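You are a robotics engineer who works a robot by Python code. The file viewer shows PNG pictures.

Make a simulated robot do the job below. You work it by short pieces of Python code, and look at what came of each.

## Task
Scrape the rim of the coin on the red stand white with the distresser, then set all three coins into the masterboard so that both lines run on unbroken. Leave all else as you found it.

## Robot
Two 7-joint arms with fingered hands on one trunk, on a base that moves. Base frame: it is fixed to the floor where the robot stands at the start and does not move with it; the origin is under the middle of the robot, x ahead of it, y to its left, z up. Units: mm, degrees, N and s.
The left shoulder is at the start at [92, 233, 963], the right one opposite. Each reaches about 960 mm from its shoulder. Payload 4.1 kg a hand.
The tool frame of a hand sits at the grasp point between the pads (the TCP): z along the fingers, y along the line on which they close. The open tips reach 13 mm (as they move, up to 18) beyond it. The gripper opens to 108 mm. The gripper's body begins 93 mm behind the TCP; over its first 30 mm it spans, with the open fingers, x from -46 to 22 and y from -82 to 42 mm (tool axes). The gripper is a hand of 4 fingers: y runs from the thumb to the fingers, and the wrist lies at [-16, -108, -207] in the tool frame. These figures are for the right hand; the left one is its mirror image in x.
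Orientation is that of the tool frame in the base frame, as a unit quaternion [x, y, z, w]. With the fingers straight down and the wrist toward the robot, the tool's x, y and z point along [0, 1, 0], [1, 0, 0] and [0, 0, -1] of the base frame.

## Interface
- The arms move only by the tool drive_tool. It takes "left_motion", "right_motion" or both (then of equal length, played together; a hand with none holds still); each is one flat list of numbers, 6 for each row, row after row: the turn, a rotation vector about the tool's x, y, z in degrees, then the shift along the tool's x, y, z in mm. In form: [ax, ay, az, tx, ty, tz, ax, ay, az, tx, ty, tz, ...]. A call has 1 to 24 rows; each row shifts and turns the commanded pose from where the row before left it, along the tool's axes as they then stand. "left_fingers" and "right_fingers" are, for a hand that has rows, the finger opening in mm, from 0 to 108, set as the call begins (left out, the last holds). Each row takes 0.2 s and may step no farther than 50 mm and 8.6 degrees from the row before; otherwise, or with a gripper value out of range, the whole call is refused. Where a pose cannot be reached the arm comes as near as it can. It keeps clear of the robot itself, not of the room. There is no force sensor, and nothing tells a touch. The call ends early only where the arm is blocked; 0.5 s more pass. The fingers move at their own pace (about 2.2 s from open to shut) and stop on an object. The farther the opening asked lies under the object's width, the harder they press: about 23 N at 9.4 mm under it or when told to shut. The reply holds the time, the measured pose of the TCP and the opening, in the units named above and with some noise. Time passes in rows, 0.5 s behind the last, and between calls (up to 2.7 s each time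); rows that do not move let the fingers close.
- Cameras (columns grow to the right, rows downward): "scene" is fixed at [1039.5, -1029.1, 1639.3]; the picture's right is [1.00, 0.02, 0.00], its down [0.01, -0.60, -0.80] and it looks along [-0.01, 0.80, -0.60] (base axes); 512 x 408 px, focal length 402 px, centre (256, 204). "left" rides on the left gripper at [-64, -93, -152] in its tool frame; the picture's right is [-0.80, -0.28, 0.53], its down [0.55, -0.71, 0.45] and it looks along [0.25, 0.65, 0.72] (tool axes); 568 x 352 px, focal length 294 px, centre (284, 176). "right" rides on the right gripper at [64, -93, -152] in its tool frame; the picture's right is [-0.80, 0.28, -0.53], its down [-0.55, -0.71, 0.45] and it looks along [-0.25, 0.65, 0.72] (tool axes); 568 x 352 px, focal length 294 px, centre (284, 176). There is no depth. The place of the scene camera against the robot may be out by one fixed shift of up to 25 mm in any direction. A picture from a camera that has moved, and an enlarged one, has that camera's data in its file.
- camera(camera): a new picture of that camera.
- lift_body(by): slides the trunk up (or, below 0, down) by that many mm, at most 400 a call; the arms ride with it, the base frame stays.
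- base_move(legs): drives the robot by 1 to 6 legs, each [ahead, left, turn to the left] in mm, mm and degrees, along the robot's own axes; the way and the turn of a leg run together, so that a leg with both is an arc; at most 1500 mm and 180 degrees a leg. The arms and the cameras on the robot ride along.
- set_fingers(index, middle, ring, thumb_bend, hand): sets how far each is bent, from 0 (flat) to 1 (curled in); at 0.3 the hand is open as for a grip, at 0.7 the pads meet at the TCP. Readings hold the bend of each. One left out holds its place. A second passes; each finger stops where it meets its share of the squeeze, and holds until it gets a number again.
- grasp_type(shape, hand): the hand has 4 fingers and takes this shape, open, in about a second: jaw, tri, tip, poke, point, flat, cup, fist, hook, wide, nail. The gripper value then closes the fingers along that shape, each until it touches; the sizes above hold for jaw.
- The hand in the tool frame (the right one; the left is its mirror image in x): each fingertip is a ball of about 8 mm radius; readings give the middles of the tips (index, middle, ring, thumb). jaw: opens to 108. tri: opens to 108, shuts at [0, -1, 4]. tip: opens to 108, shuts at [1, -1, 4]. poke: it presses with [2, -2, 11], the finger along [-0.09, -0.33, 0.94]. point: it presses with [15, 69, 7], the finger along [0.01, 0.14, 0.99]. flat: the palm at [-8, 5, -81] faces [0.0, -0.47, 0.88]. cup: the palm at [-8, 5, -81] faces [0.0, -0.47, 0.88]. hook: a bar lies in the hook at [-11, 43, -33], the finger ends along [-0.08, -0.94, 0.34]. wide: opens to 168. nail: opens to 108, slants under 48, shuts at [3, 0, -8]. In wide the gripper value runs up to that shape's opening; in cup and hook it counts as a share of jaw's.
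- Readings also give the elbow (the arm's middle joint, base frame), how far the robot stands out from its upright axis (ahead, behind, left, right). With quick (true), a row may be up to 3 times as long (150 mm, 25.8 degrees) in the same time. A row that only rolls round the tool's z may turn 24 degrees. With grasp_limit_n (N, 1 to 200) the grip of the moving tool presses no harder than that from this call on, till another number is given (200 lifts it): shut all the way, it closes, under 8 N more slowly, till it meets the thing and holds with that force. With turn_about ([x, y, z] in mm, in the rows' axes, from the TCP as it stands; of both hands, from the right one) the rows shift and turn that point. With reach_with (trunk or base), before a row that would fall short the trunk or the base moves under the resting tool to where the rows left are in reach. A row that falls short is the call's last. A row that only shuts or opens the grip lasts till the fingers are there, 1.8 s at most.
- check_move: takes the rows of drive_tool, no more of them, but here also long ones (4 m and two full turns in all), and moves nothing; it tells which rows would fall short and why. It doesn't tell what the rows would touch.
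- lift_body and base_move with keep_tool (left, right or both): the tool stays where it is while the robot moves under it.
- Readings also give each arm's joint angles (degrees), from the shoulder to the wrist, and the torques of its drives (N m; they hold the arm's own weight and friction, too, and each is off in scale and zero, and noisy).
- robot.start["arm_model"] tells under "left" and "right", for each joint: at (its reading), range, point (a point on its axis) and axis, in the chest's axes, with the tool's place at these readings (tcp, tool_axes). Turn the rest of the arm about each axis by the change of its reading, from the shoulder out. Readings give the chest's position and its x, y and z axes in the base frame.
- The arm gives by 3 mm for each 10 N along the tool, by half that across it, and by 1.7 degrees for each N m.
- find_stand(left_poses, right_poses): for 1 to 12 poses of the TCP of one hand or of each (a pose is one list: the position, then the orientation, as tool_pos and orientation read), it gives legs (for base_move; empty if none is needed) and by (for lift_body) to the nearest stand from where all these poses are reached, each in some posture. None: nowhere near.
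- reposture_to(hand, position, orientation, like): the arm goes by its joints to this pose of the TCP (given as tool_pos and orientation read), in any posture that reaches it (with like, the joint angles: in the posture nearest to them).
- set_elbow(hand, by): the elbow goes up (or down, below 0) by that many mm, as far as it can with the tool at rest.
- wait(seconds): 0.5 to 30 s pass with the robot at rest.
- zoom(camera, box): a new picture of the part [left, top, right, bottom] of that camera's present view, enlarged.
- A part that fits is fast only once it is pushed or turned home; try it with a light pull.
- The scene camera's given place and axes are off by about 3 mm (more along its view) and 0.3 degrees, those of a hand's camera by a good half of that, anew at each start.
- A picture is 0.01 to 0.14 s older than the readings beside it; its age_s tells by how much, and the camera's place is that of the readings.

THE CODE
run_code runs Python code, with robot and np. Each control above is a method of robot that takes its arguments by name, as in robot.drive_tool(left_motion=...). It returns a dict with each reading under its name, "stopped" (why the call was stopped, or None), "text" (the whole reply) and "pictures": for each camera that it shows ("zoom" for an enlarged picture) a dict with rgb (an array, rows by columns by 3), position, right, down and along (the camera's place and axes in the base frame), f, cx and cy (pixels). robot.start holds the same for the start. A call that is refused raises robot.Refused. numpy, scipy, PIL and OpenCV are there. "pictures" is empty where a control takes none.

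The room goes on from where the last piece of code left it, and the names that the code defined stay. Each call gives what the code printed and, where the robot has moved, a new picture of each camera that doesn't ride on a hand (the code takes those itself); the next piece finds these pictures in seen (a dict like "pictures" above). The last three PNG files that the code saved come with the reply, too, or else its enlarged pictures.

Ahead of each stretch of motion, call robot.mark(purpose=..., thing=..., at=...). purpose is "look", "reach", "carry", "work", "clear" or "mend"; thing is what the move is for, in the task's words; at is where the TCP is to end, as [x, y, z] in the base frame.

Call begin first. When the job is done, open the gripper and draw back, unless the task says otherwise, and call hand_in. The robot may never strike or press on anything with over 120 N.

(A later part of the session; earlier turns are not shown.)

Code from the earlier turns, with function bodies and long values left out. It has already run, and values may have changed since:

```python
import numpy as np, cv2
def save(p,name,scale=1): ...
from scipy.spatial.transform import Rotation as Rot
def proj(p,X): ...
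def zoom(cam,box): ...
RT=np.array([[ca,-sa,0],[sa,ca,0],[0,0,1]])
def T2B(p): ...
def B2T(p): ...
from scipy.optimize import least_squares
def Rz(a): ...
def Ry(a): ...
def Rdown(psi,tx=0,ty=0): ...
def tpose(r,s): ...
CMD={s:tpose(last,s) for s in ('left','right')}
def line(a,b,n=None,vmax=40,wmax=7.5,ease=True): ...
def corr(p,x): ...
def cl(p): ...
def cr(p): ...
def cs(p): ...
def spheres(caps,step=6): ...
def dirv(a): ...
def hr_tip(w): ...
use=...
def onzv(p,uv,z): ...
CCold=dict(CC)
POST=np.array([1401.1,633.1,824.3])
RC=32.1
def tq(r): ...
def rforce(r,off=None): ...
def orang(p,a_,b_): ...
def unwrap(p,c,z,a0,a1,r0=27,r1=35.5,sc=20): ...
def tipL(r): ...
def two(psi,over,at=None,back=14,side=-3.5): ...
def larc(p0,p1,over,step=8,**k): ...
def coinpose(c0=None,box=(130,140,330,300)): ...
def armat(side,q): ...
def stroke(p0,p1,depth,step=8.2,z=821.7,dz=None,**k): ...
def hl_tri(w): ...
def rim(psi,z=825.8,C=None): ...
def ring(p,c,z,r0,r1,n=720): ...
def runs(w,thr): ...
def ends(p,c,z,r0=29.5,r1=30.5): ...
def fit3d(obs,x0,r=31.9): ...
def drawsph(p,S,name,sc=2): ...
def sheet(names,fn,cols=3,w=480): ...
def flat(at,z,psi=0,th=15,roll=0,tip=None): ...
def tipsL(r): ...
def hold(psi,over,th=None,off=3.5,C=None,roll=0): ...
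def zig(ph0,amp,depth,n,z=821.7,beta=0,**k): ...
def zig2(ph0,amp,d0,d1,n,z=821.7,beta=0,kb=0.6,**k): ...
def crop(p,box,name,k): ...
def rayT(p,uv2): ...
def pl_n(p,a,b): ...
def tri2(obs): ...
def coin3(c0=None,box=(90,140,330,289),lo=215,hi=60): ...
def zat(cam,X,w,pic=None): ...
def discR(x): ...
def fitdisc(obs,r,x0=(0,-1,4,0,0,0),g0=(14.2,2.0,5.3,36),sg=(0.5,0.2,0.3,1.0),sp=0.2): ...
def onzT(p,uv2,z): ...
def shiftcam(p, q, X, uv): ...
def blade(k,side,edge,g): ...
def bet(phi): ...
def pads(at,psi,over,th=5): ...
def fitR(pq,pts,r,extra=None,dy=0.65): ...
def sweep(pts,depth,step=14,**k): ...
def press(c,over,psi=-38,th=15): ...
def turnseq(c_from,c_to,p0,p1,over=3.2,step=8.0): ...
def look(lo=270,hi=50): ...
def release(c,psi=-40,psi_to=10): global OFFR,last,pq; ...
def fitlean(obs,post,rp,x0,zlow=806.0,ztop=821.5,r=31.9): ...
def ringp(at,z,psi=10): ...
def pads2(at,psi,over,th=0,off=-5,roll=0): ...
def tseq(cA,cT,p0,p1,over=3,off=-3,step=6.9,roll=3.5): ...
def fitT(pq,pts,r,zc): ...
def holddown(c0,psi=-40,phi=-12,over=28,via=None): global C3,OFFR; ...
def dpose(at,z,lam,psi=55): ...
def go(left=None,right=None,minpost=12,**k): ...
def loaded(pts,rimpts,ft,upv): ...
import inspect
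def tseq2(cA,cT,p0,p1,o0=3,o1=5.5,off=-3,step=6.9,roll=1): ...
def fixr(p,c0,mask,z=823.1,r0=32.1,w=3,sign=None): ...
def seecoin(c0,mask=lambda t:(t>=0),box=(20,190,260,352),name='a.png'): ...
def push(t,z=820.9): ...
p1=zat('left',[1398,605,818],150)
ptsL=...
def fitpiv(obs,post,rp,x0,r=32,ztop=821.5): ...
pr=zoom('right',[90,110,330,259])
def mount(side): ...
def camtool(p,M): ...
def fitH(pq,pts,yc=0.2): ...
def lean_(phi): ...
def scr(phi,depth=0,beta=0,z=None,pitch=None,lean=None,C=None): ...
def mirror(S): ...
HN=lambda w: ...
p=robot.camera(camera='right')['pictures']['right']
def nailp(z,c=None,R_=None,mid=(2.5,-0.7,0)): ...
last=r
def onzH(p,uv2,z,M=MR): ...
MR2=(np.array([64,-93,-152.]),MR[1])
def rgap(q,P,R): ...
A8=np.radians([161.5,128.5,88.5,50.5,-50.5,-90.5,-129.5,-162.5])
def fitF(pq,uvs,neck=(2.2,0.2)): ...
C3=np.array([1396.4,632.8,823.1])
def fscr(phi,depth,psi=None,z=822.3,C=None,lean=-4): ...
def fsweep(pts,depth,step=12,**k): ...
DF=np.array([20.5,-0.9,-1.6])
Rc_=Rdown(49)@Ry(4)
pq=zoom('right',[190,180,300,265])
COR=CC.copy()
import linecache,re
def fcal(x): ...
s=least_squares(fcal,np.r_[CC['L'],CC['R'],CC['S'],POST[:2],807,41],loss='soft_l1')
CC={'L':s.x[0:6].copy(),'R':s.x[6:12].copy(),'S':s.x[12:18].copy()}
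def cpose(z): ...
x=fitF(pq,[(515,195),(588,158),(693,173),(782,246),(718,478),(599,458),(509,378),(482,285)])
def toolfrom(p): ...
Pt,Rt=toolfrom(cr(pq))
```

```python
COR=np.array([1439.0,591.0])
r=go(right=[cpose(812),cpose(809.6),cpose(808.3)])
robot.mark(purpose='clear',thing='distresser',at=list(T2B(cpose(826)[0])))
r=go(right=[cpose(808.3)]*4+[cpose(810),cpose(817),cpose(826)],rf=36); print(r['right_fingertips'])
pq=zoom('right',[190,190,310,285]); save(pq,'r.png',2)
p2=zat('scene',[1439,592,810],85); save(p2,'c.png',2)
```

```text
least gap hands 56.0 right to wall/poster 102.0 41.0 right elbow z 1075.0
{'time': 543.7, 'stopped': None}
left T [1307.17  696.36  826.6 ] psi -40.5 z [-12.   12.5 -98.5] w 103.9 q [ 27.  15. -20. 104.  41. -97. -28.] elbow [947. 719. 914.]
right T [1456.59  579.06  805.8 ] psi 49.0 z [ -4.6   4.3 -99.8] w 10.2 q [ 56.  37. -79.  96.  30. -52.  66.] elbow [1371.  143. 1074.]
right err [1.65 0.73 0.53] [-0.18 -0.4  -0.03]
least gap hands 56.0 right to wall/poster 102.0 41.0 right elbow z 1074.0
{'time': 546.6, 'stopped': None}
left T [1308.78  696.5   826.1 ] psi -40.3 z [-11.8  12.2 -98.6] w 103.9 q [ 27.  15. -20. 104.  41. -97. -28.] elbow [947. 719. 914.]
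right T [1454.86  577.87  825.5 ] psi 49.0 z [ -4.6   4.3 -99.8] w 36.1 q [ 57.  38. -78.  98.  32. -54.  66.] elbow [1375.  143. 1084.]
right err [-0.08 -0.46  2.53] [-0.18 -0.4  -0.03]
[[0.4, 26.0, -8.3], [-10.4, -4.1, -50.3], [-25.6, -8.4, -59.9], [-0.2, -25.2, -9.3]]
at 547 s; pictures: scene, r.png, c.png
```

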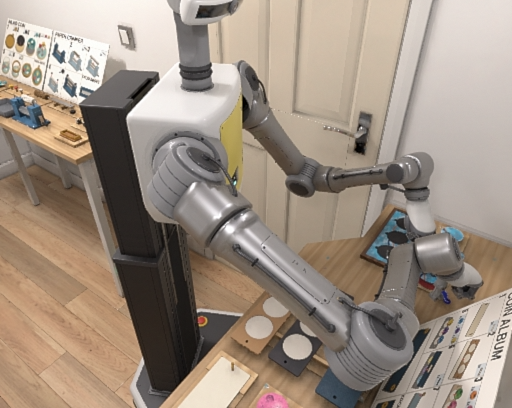

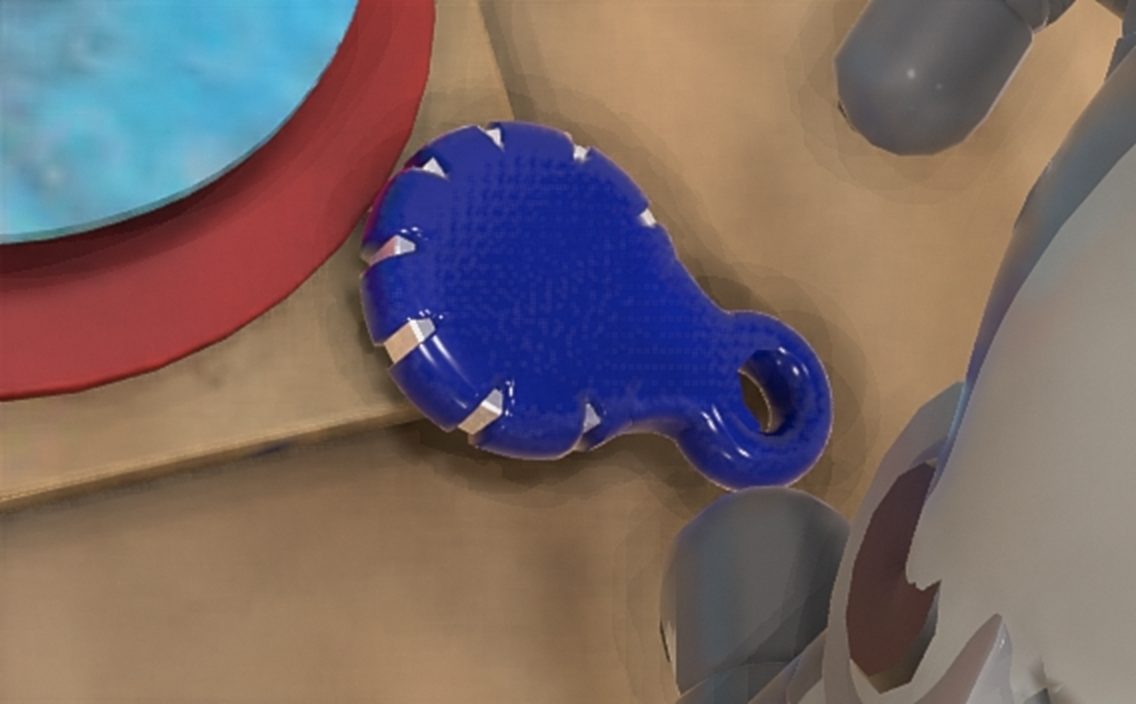

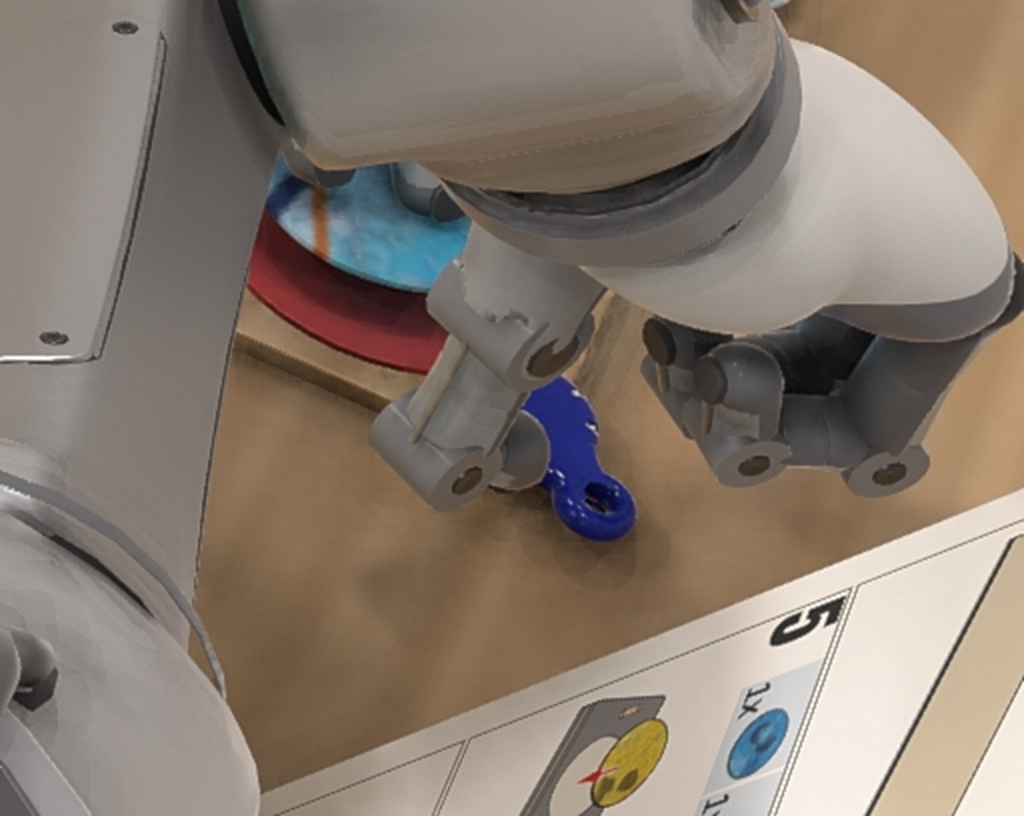

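```python
uvs=[(434,165),(494,134),(580,153),(648,217),(591,415),(494,399),(426,326),(405,244)]
Q=np.array([onzT(cr(pq),uv,812.3) for uv in uvs])
s=least_squares(lambda x:np.linalg.norm(Q[:,:2]-x[:2],axis=1)-x[2],[1439,592,13]); print(s.x,s.fun.round(1)); DCn=s.x[:2]
a_=np.degrees(np.arctan2(*(Q[:,:2]-DCn).T[::-1])); print(a_.round()); az=(a_[3]+a_[4])/2; print(az)
for uv in [(479,2),(512,118),(2,498),(410,406)]: print(onzT(cr(pq),uv,806).round(1))
Pt,Rt=toolfrom(cr(pq)); print(Pt,tpose(last,'right')[0])
```

```text
[1440.4   592.73   12.76] [ 0.4  0.5 -0.3 -0.4  0.6 -0.  -0.6 -0.2]
[ 122.   92.   54.   14.  -88. -128. -167.  158.]
-37.030093151872464
[1445.9  621.7  806. ]
[1445.5  609.5  806. ]
[1394.2  585.2  806. ]
[1428.   585.1  806. ]
[1453.71  579.47  824.31] [1454.86  577.87  825.5 ]
at 547 s; pictures: none, as the robot has not moved
```

```python
def fitW(obs,x0):
    def ps(x):
        R_=Rz(x[5])@Rot.from_rotvec(np.radians([x[3],x[4],0])).as_matrix()   # local x toward eyelet, z up
        L=np.c_[13.1*np.cos(A8),13.1*np.sin(A8),np.full(8,2.9)]; L=np.vstack([L,[25.3,0,2.0]])
        return x[:3]+L@R_.T,R_
    def f(x):
        X,R_=ps(x); o=[]
        for p,uvs,sg in obs:
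            ok=[i for i,u in enumerate(uvs) if u is not None]; d=np.linalg.norm(X[0]-B2T(p['position']))
            o.append(((proj(p,X[ok]@RT.T)*2-np.array([uvs[i] for i in ok]))/2*d/p['f']).ravel()/sg)
        return np.r_[np.concatenate(o),(x[2]-x0[2])/1.5]
    s=least_squares(f,np.array(x0,float),loss='soft_l1'); X,R_=ps(s.x); print('centre',s.x[:3].round(1),'roll,pitch,az',s.x[3:].round(1),'eyelet',X[8].round(1),'res',np.abs(s.fun).max().round(1)); return s.x
x=fitW([(cr(pq),uvs+[(772,378)],0.2)],[1440,592,809.4,0,0,-37])
x=fitW([(cr(pq),uvs+[(772,378)],0.2),(cs(p2),[None,None,(577,393),(592,428),None,None,None,None,(600,494)],1.0)],[1440,592,809.4,0,0,-37])
```

```text
centre [1440.5  593.1  808.8] roll,pitch,az [ -2.7   4.5 -36.1] eyelet [1461.   578.2  808.8] res 6.6
centre [1439.7  592.6  810.3] roll,pitch,az [ -3.3   5.  -36.1] eyelet [1460.2  577.7  810.1] res 7.6
at 547 s; pictures: none, as the robot has not moved
```

```python
DCn=np.array([1440.2,592.8]); Rt_=Rdown(51); M3=(-0.4,-0.2,0); HR20=spheres(hr_tip(44))
robot.mark(purpose='reach',thing='distresser',at=list(T2B(nailp(812.5,DCn,Rt_,M3)[0])))
r=go(right=line(CMD['right'],nailp(832,DCn+[6,-5],Rt_,M3),n=2))
r=robot.grasp_type(hand='right',shape='tip'); last=r
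r=go(right=[CMD['right']]*2+line(CMD['right'],nailp(828,DCn,Rt_,M3),n=3)+line(nailp(828,DCn,Rt_,M3),nailp(812,DCn,Rt_,M3),n=4),rf=44,grasp_limit_n=18); print(r['right_fingertips'])
P,R=tpose(r,'right'); print((P+np.array(r['right_fingertips'])[[0,3]]@R.T).round(1))
pq=zoom('right',[215,180,335,275]); save(pq,'r.png',2)
p2=zat('scene',[1439,592,810],85); save(p2,'c.png',2)
```

```text
least gap hands 52.0 right to wall/poster 109.0 57.0 right elbow z 1087.0
{'time': 547.4, 'stopped': None}
left T [1308.58  696.6   825.7 ] psi -40.3 z [-11.9  12.3 -98.5] w 103.9 q [ 27.  15. -20. 104.  41. -98. -28.] elbow [948. 719. 912.]
right T [1446.76  589.66  832.6 ] psi 50.9 z [  -0.    -0.2 -100. ] w 36.1 q [ 60.  37. -80.  99.  32. -57.  66.] elbow [1382.  159. 1096.]
right err [0.75 1.45 0.6 ] [-0.11  0.   -0.15]
least gap hands 40.0 right to wall/poster 116.0 68.0 right elbow z 1080.0
{'time': 551.6, 'stopped': None}
left T [1307.59  696.65  826.5 ] psi -40.4 z [-12.3  12.5 -98.4] w 103.9 q [ 28.  15. -20. 104.  41. -98. -28.] elbow [951. 720. 914.]
right T [1441.75  594.47  812.9 ] psi 50.9 z [  -0.    -0.2 -100. ] w 43.6 q [ 58.  35. -81.  97.  29. -56.  66.] elbow [1373.  163. 1077.]
right err [1.74 1.26 0.9 ] [-0.11  0.   -0.15]
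[[0.0, 29.1, 4.0], [-8.6, -4.4, -50.9], [-26.6, -7.2, -59.7], [-2.0, -30.0, 3.7]]
[[1460.1  617.   808.9]
 [1424.4  569.9  809.3]]
at 552 s; pictures: scene, r.png, c.png
```

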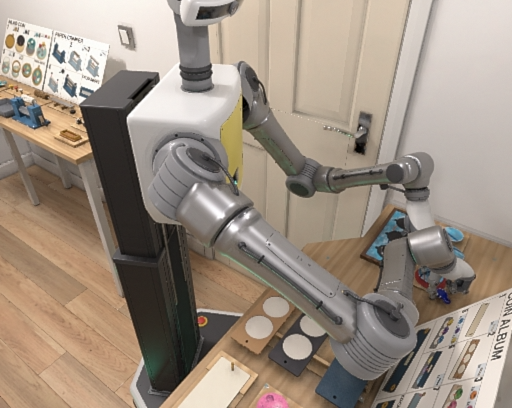

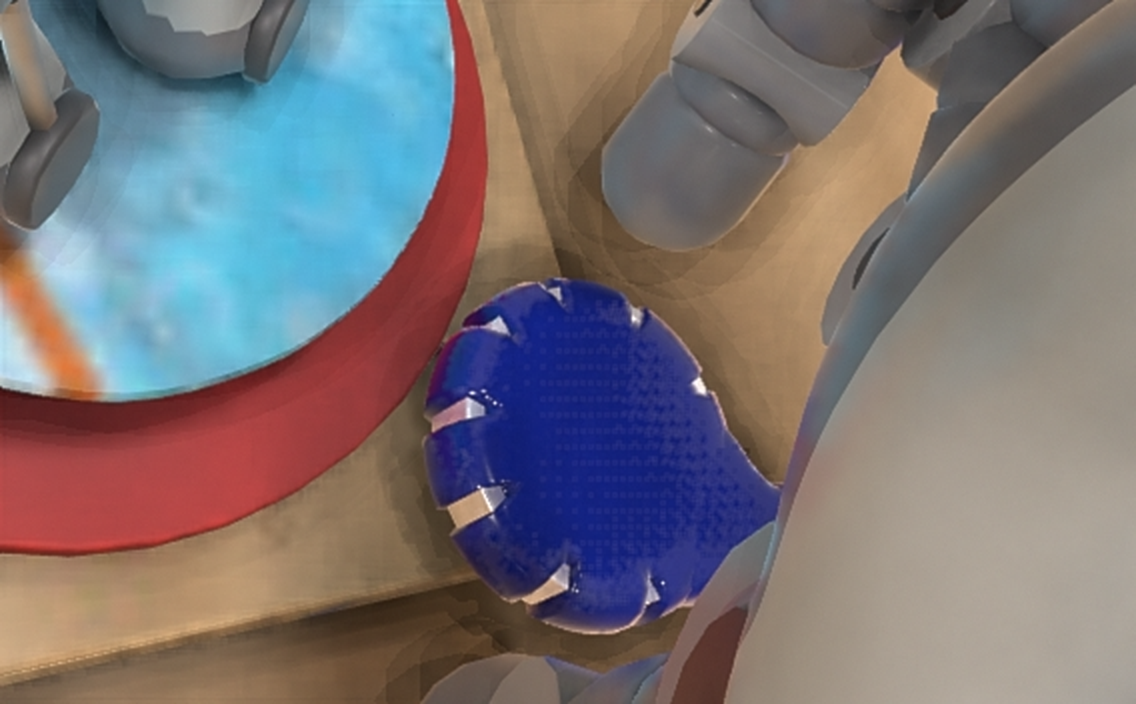

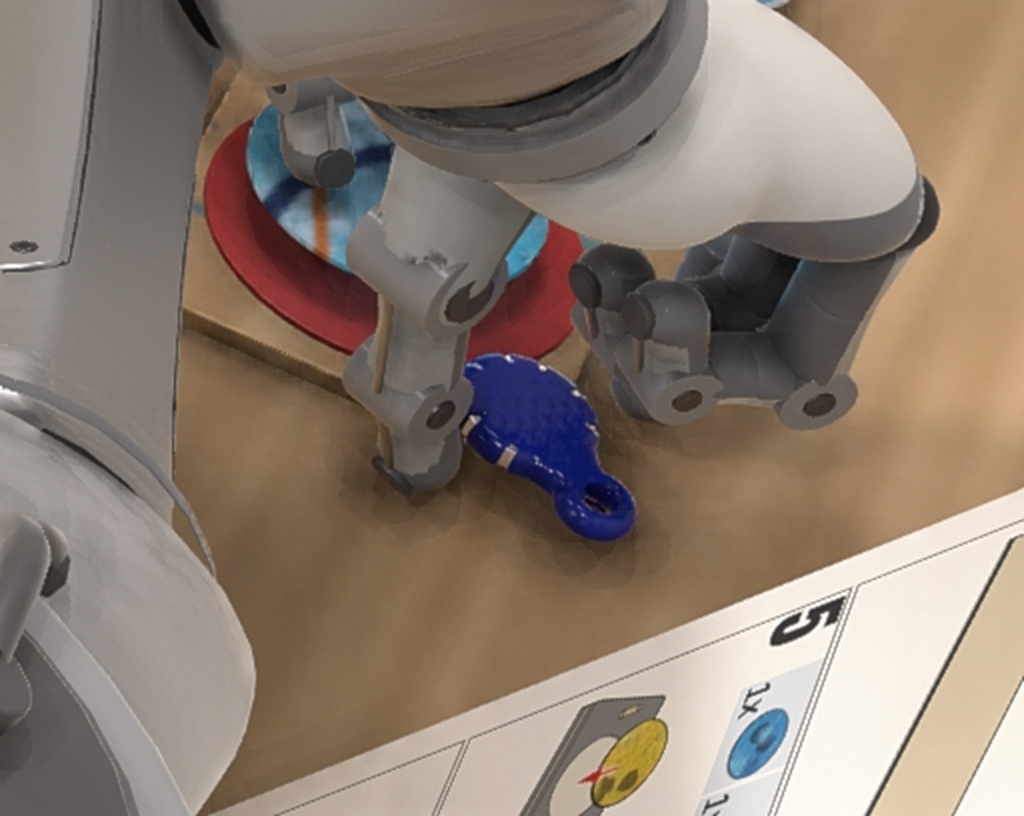

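```python
def fitF2(pq,uvs,zc=None,yc=None):
    p=camtool(pq,MR2); ok=[i for i,u in enumerate(uvs) if u is not None]
    def ps(x):
        R_=Rot.from_rotvec(np.radians(x[3:])).as_matrix()
        return x[:3]+np.c_[-13.1*np.cos(A8),13.1*np.sin(A8),np.full(8,-2.9)]@R_.T
    def f(x):
        X=ps(x); d=np.linalg.norm(X[0]-p['position'])
        return np.r_[((proj(p,X[ok])*2-np.array([uvs[i] for i in ok]))/2*d/p['f']).ravel()/0.15,0 if zc is None else (x[2]-zc)/0.1,0 if yc is None else (x[1]-yc)/0.1,x[3]/15,x[4]/15]
    s=least_squares(f,[0,0,3,0,0,0.]); print('centre',s.x[:3].round(1),'rot',s.x[3:].round(1),'res',np.abs(s.fun).max().round(1)); return s.x
uvs=[(497,325),(555,292),(637,316),(701,385),(652,590),(563,574),(494,496),(475,407)]
fitF2(pq,uvs); fitF2(pq,uvs,zc=3.0)
# where the index tip's ball appears, for the camera's offset
print(onzH(pq,(680,178),4.0,MR2))
x=fitW([(cr(pq),uvs,0.2),(cs(p2),[(473,367),(512,358),(577,393),(592,428),(512,451),(477,420),None,None,(600,494)][:2]+[(545,369)][:0]+[(577,393),(592,428),(512,451),(477,420),None,None,(600,494)],1.5)],[1440,592,809.4,0,0,-37])
```

```text
centre [-1.4 -1.6  3.3] rot [ 3.1  4.  -2.7] res 1.4
centre [-1.3 -1.8  3. ] rot [ 3.2  4.1 -2.7] res 1.4
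[-1.98 29.4   4.  ]
centre [1439.2  593.3  810.1] roll,pitch,az [ -2.8   3.9 -36.6] eyelet [1459.7  578.3  810.4] res 5.4
at 552 s; pictures: none, as the robot has not moved
```

```python
Pn,Rn=CMD['right']; Pn=Pn+Rn@np.array([0,-1.3,0])
r=go(right=[(Pn,Rn)]*4,rf=0,grasp_limit_n=18); print(r['right_fingertips'])
robot.mark(purpose='carry',thing='distresser',at=list(T2B(Pn+[0,0,13])))
if r['right_gripper_width']>22:
    r=go(right=[(Pn+[0,0,z_],Rn) for z_ in (2,6,10,13)]); print(r['right_fingertips']); OFFR=tq(r)
pq=zoom('right',[215,180,335,275]); save(pq,'r.png',2)
p2=zat('scene',[1439,592,820],85); save(p2,'c.png',2)
```

```text
least gap hands 40.0 right to wall/poster 122.0 70.0 right elbow z 1079.0
{'time': 552.8, 'stopped': None}
left T [1307.53  696.73  826.4 ] psi -40.4 z [-12.3  12.5 -98.4] w 103.9 q [ 28.  15. -20. 104.  41. -98. -28.] elbow [951. 720. 914.]
right T [1441.96  594.    813.  ] psi 50.8 z [   0.     0.2 -100. ] w 28.4 q [ 58.  35. -80.  97.  29. -56.  67.] elbow [1376.  163. 1077.]
right err [2.76 1.81 1.  ] [ 0.11 -0.   -0.24]
[[0.1, 23.6, 3.9], [-8.6, -4.4, -50.9], [-26.6, -7.2, -59.7], [-1.1, -21.6, 2.9]]
least gap hands 40.0 right to wall/poster 122.0 70.0 right elbow z 1080.0
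{'time': 554.1, 'stopped': None}
left T [1307.44  697.03  826.4 ] psi -40.4 z [-12.2  12.3 -98.5] w 103.9 q [ 27.  15. -20. 104.  41. -98. -28.] elbow [951. 720. 914.]
right T [1439.13  593.52  824.1 ] psi 50.9 z [  -0.4   -0.2 -100. ] w 25.3 q [ 59.  35. -80.  98.  30. -57.  66.] elbow [1377.  162. 1087.]
right err [-0.06  1.32 -0.9 ] [-0.11  0.23 -0.08]
[[-0.1, 20.2, 3.7], [-9.4, -2.6, -61.4], [-27.0, -6.2, -70.4], [-0.7, -18.5, 1.9]]
at 554 s; pictures: scene, r.png, c.png
```

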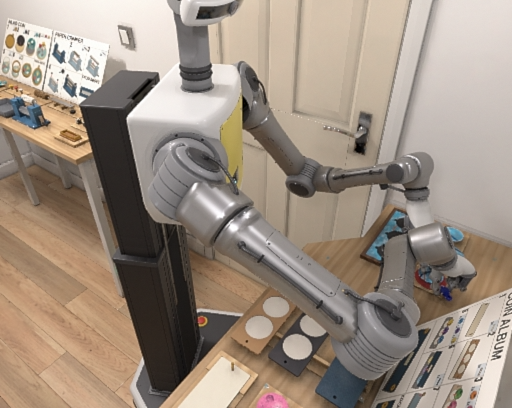

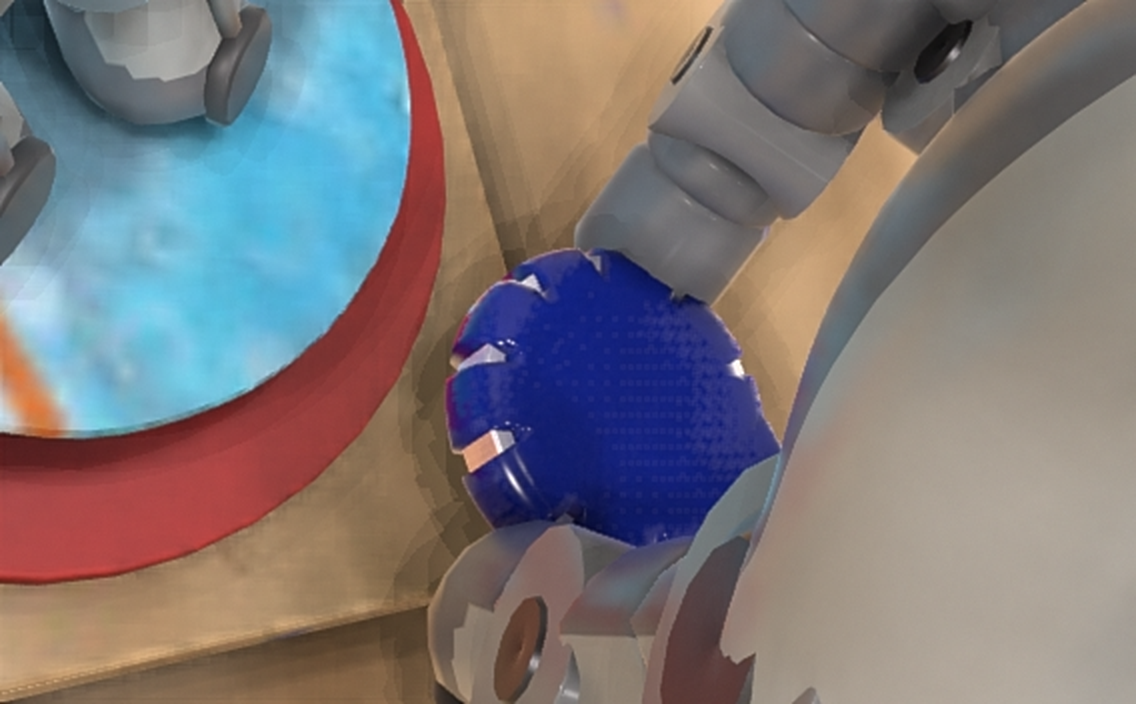

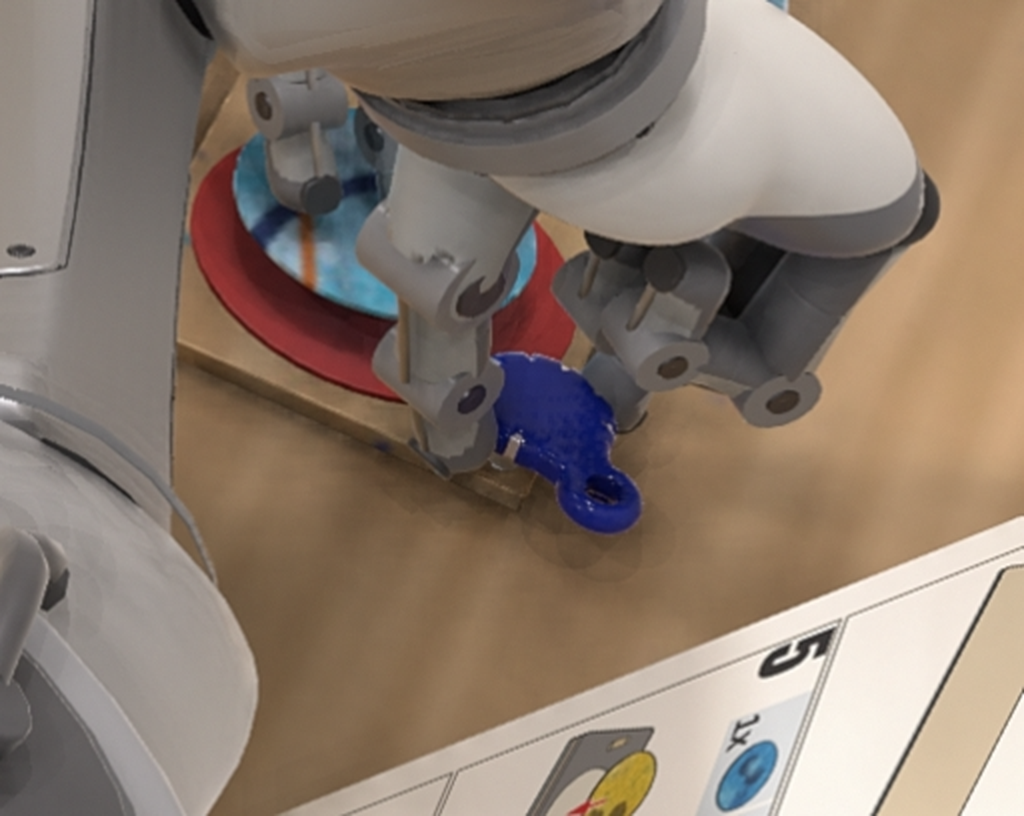

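```python
x=fitF2(pq,[(532,283),(597,262),(677,296),(738,369),None,None,(503,438),(493,352)],yc=0.5)
DF=x[:3]+np.array([1.6,0,0.3]); HR20=spheres(hr_tip(26))
def fscr(phi,depth,psi=None,z=822.3,C=None,lean=0):
    C=C3 if C is None else C; psi=phi+90+bet(phi)*0.7 if psi is None else psi
    R_=Rdown(psi)@Ry(lean); c=C+(RC+15.2-depth)*dirv(phi); c[2]=z
    return c-R_@DF,R_
C3=np.array([1396.3,632.8,823.1]); print(fscr(-41,0)[0])
robot.mark(purpose='work',thing='rim of the coin on the red stand',at=list(T2B(fscr(-41,2)[0])))
r=go(right=line(CMD['right'],fscr(-41,-2.5),n=2)+[fscr(-41,0.5),fscr(-41,2.5)]); print(r['right_fingertips'],rforce(r)[0])
c=seecoin(C3,box=(90,140,330,289),mask=lambda t:(t>170)|(t<40))
pq=zoom('right',[215,180,335,275]); save(pq,'r.png',2)
p2=zat('scene',[1430,605,820],85); save(p2,'c.png',2)
```

```text
centre [-1.4  0.5  0.1] rot [ 3.4 -0.7  6.2] res 1.8
[1431.84  601.22  822.67]
least gap hands 28.0 right to wall/poster 125.0 78.0 right elbow z 1079.0
{'time': 555.4, 'stopped': None}
left T [1307.83  696.82  826.4 ] psi -40.4 z [-12.2  12.3 -98.5] w 103.9 q [ 27.  15. -20. 104.  41. -98. -28.] elbow [951. 720. 914.]
right T [1431.44  602.42  822.6 ] psi 49.0 z [   0.2   -0.8 -100. ] w 24.7 q [ 59.  33. -80.  98.  29. -60.  69.] elbow [1372.  177. 1081.]
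right err [ 1.48 -0.44 -0.07] [-0.46 -0.09  0.04]
[[-0.3, 19.2, 3.8], [-9.0, -2.8, -62.2], [-27.2, -4.2, -70.8], [-1.6, -18.0, 2.0]] [-1.  -0.3]
[1396.64  631.88] 0.14 67 {'orange': [(255.5, 6.0)], 'blue': [(228.2, 8.0)]}
at 555 s; pictures: scene, a.png, r.png, c.png
```

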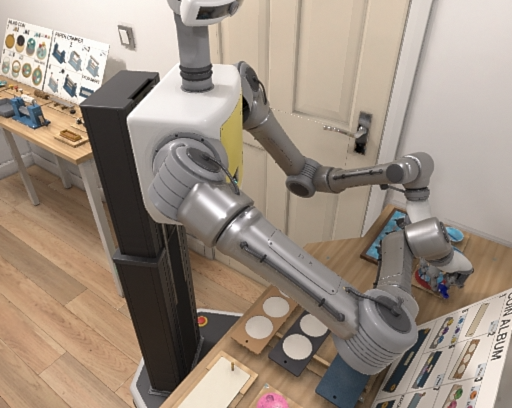

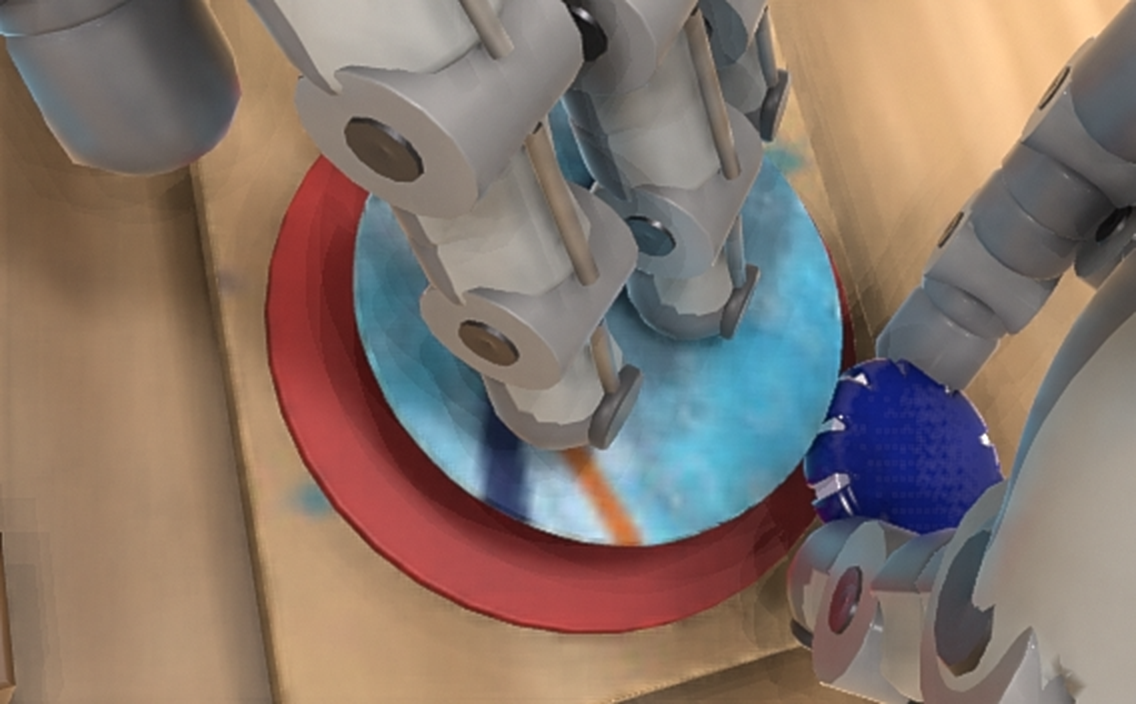

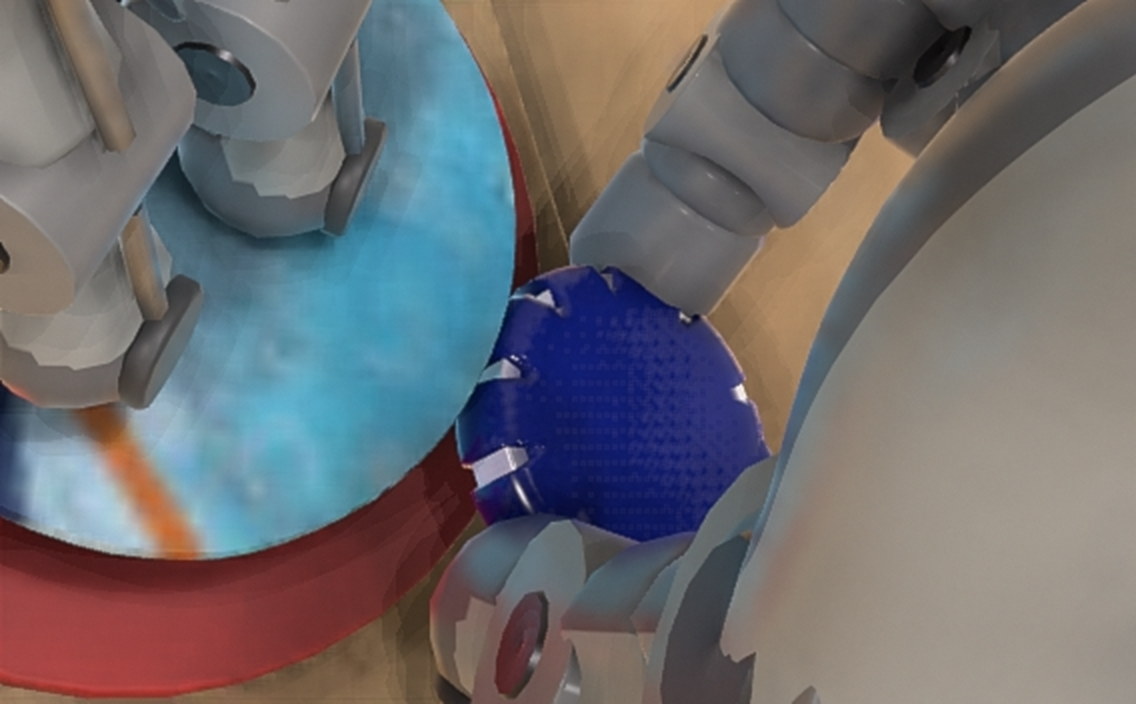

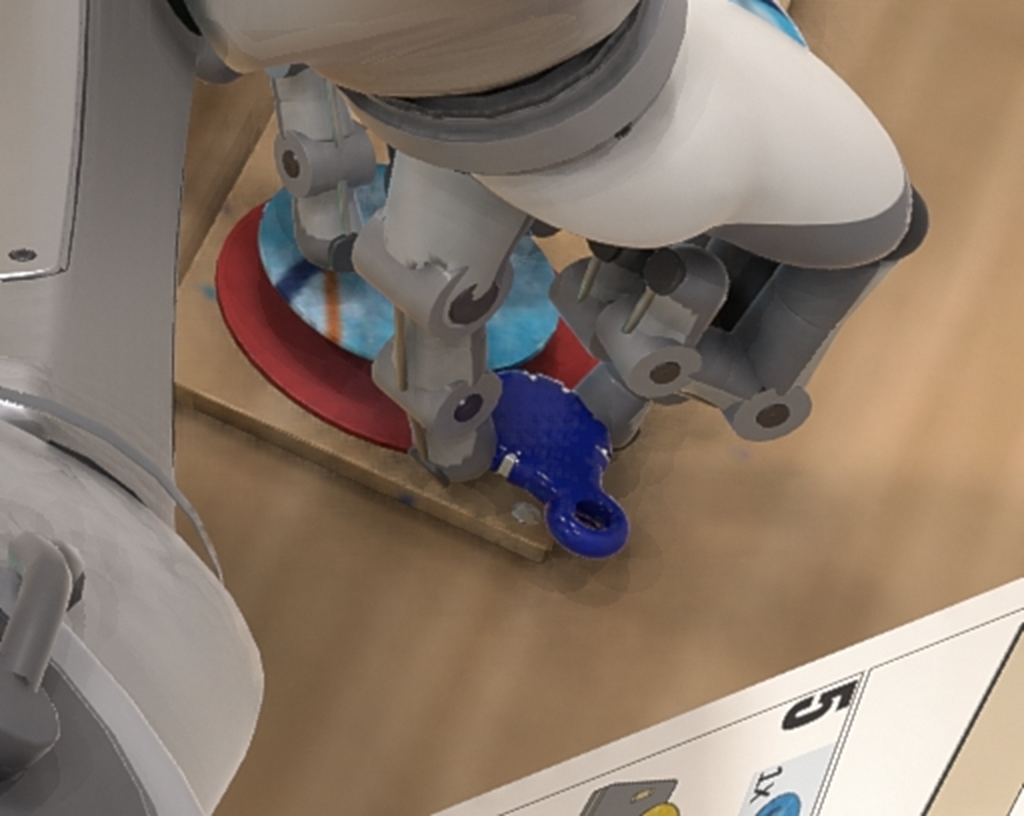

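```python
sr=[fscr(-41,1,z=821.5),fscr(-41,1.5,z=820.3)]+fsweep([-41,-15,-65,-15,-50],3.2,z=820.3,step=13)
r=go(right=sr,quick=True); print(r['right_fingertips'],rforce(r)[0])
c=seecoin(C3,box=(90,140,330,289),mask=lambda t:(t>170)|(t<40))
pq=zoom('right',[215,180,335,275]); save(pq,'r.png',2)
p2=zat('scene',[1430,605,820],85); save(p2,'c.png',2)
```

```text
least gap hands 20.0 right to wall/poster 124.0 50.0 right elbow z 1045.0
{'time': 558.9, 'stopped': None}
left T [1307.58  697.01  826.4 ] psi -40.3 z [-12.3  12.5 -98.4] w 103.9 q [ 27.  15. -20. 104.  41. -97. -28.] elbow [948. 720. 912.]
right T [1424.98  600.17  820.3 ] psi 40.1 z [   0.4   -0.1 -100. ] w 0.0 q [ 57.  32. -79.  98.  25. -67.  77.] elbow [1366.  179. 1065.]
right err [ 0.57  1.67 -0.37] [-0.03 -0.23  0.09]
[[2.6, 5.4, 3.7], [-8.7, -2.7, -62.8], [-27.2, -4.2, -70.8], [1.7, -5.5, 3.0]] [0.4 2.9]
[1396.62  632.37] 0.14 68 {'orange': [(143.5, 3.0), (255.5, 5.5)], 'blue': [(228.4, 9.0), (288.5, 3.5), (316.3, 8.0)]}
at 559 s; pictures: scene, a.png, r.png, c.png
```

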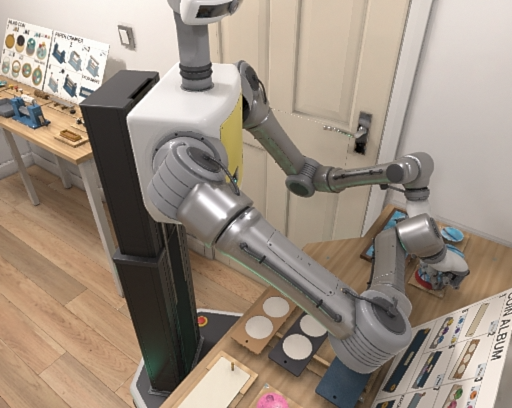

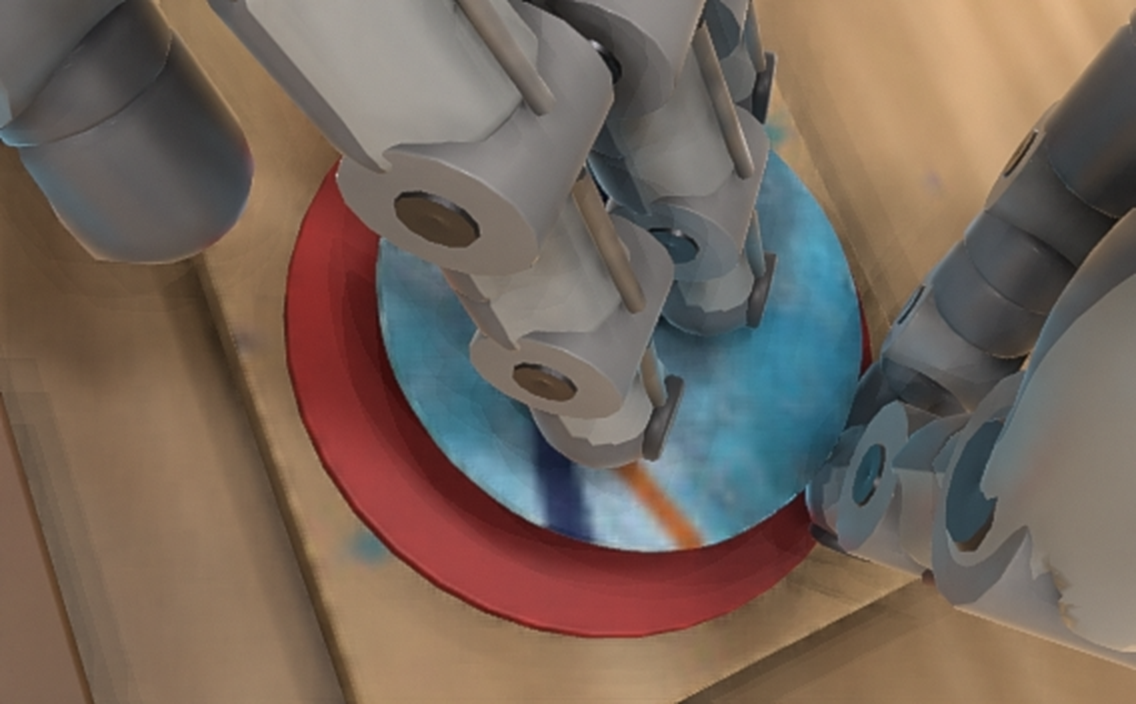

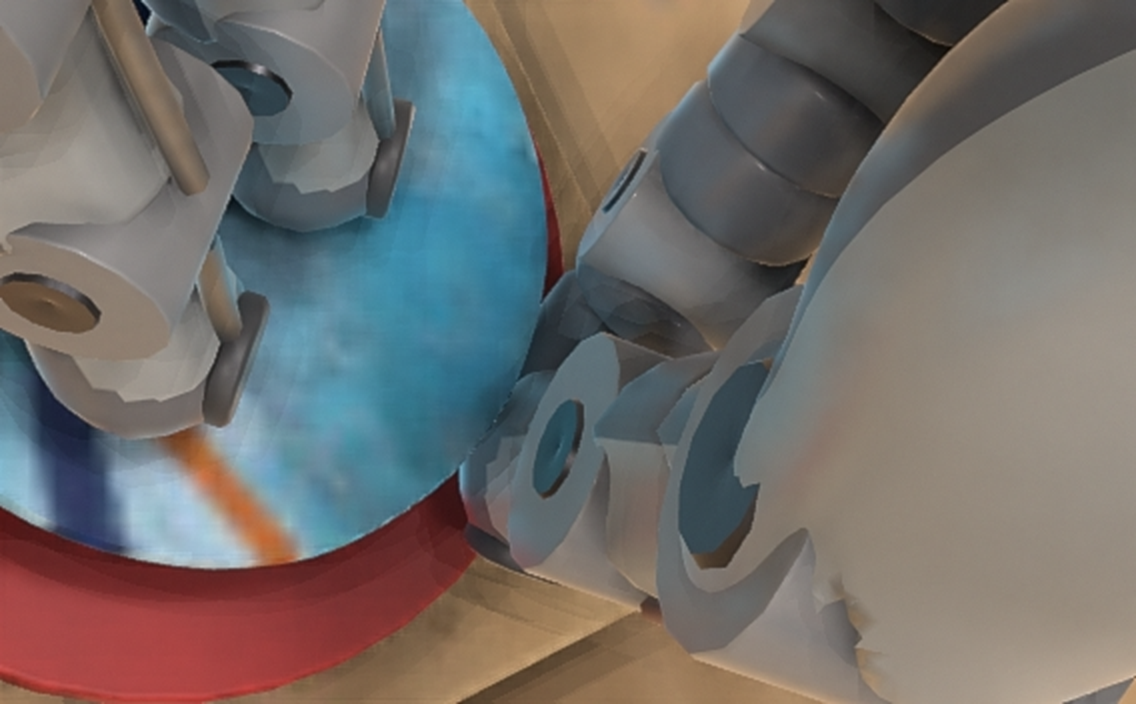

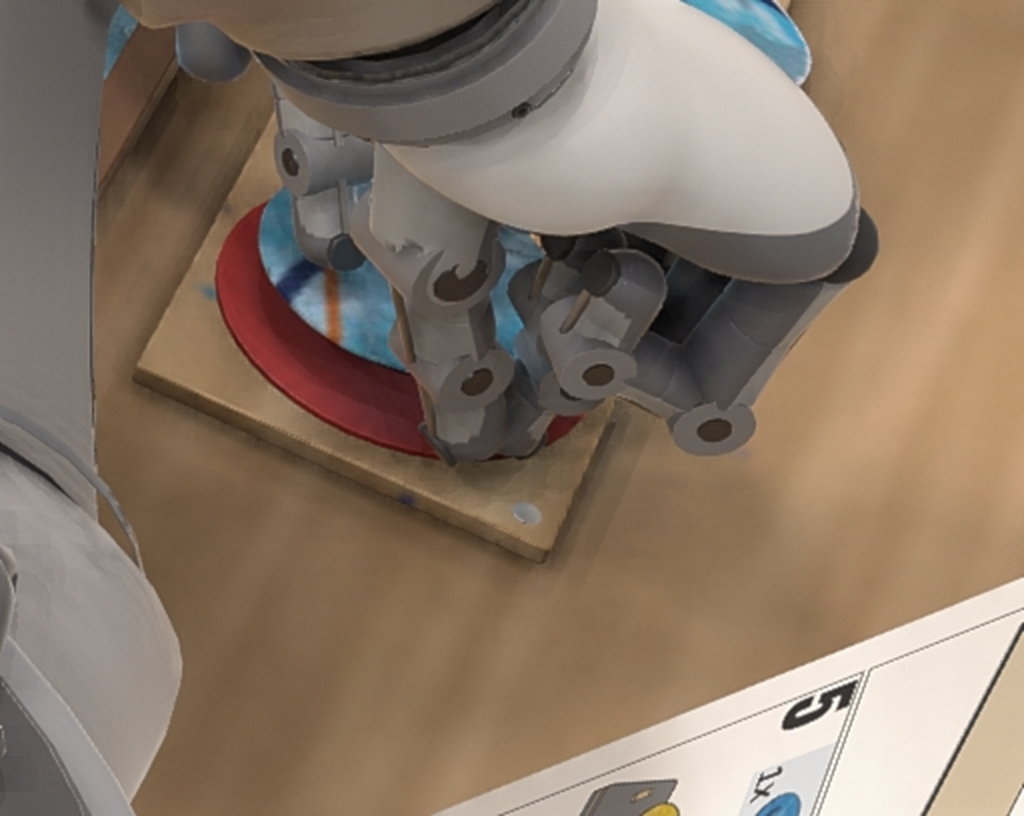

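```python
pR=robot.camera(camera='right')['pictures']['right']; save(pR,'a.png',2)
pL=robot.camera(camera='left')['pictures']['left']; save(pL,'b.png',2)
p2=zoom('scene',[380,240,512,345]); save(p2,'c.png',2)
```

```text
at 559 s; pictures: a.png, b.png, c.png
```

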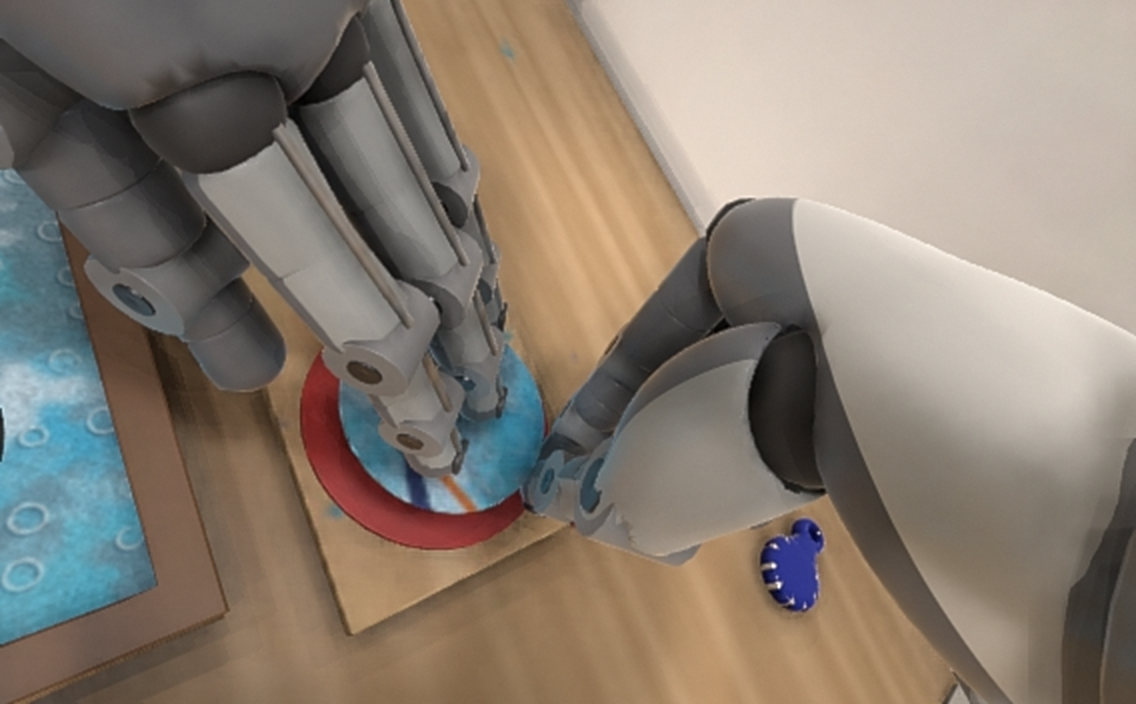

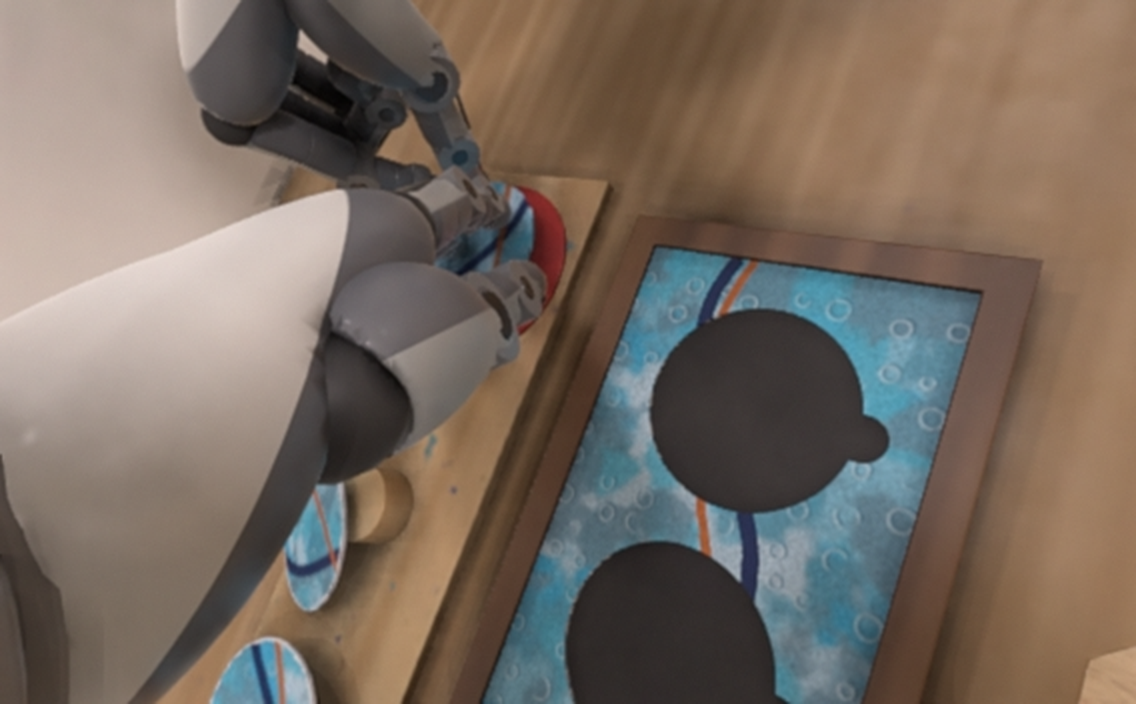

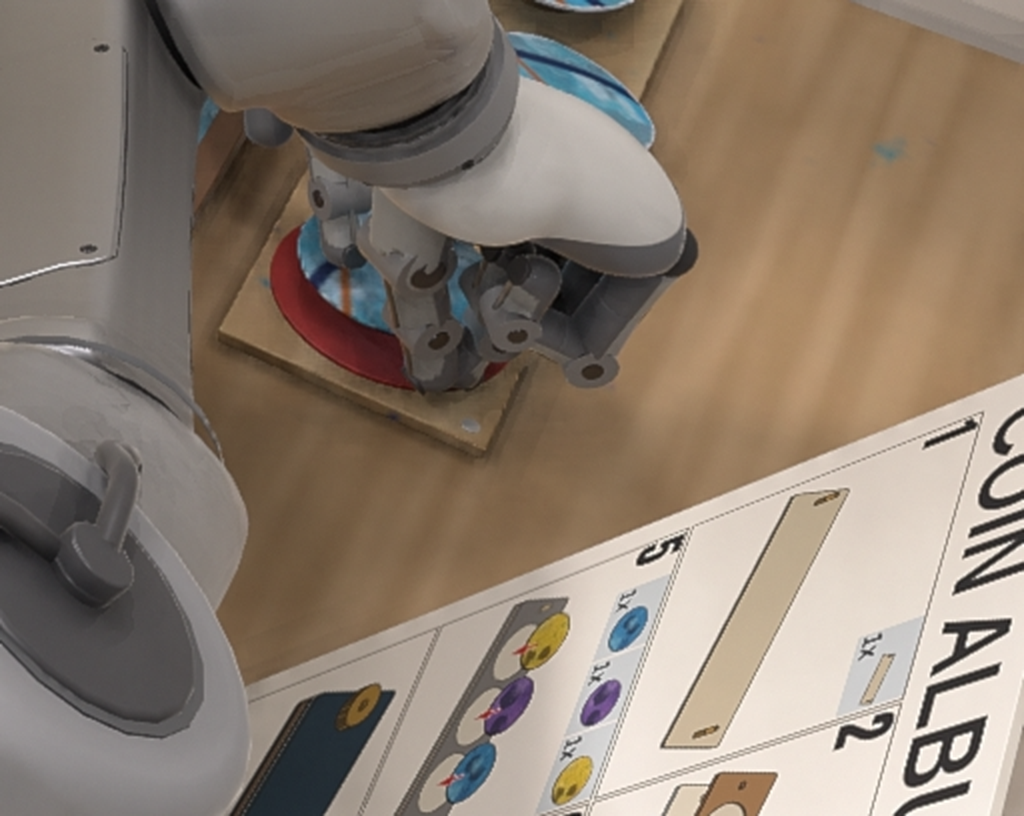

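```python
pq=zoom('right',[360,250,440,312]); save(pq,'r.png',2)
print(onzT(cr(pR),(790,575),805),onzT(cr(pR),(812,535),805),onzT(cr(pR),(950,685),800),onzT(cr(pR),(948,700),800))
```

```text
[1521.79  525.42  805.  ] [1549.28  531.59  805.  ] [1594.83  438.51  800.  ] [1586.91  436.04  800.  ]
at 559 s; pictures: r.png
```

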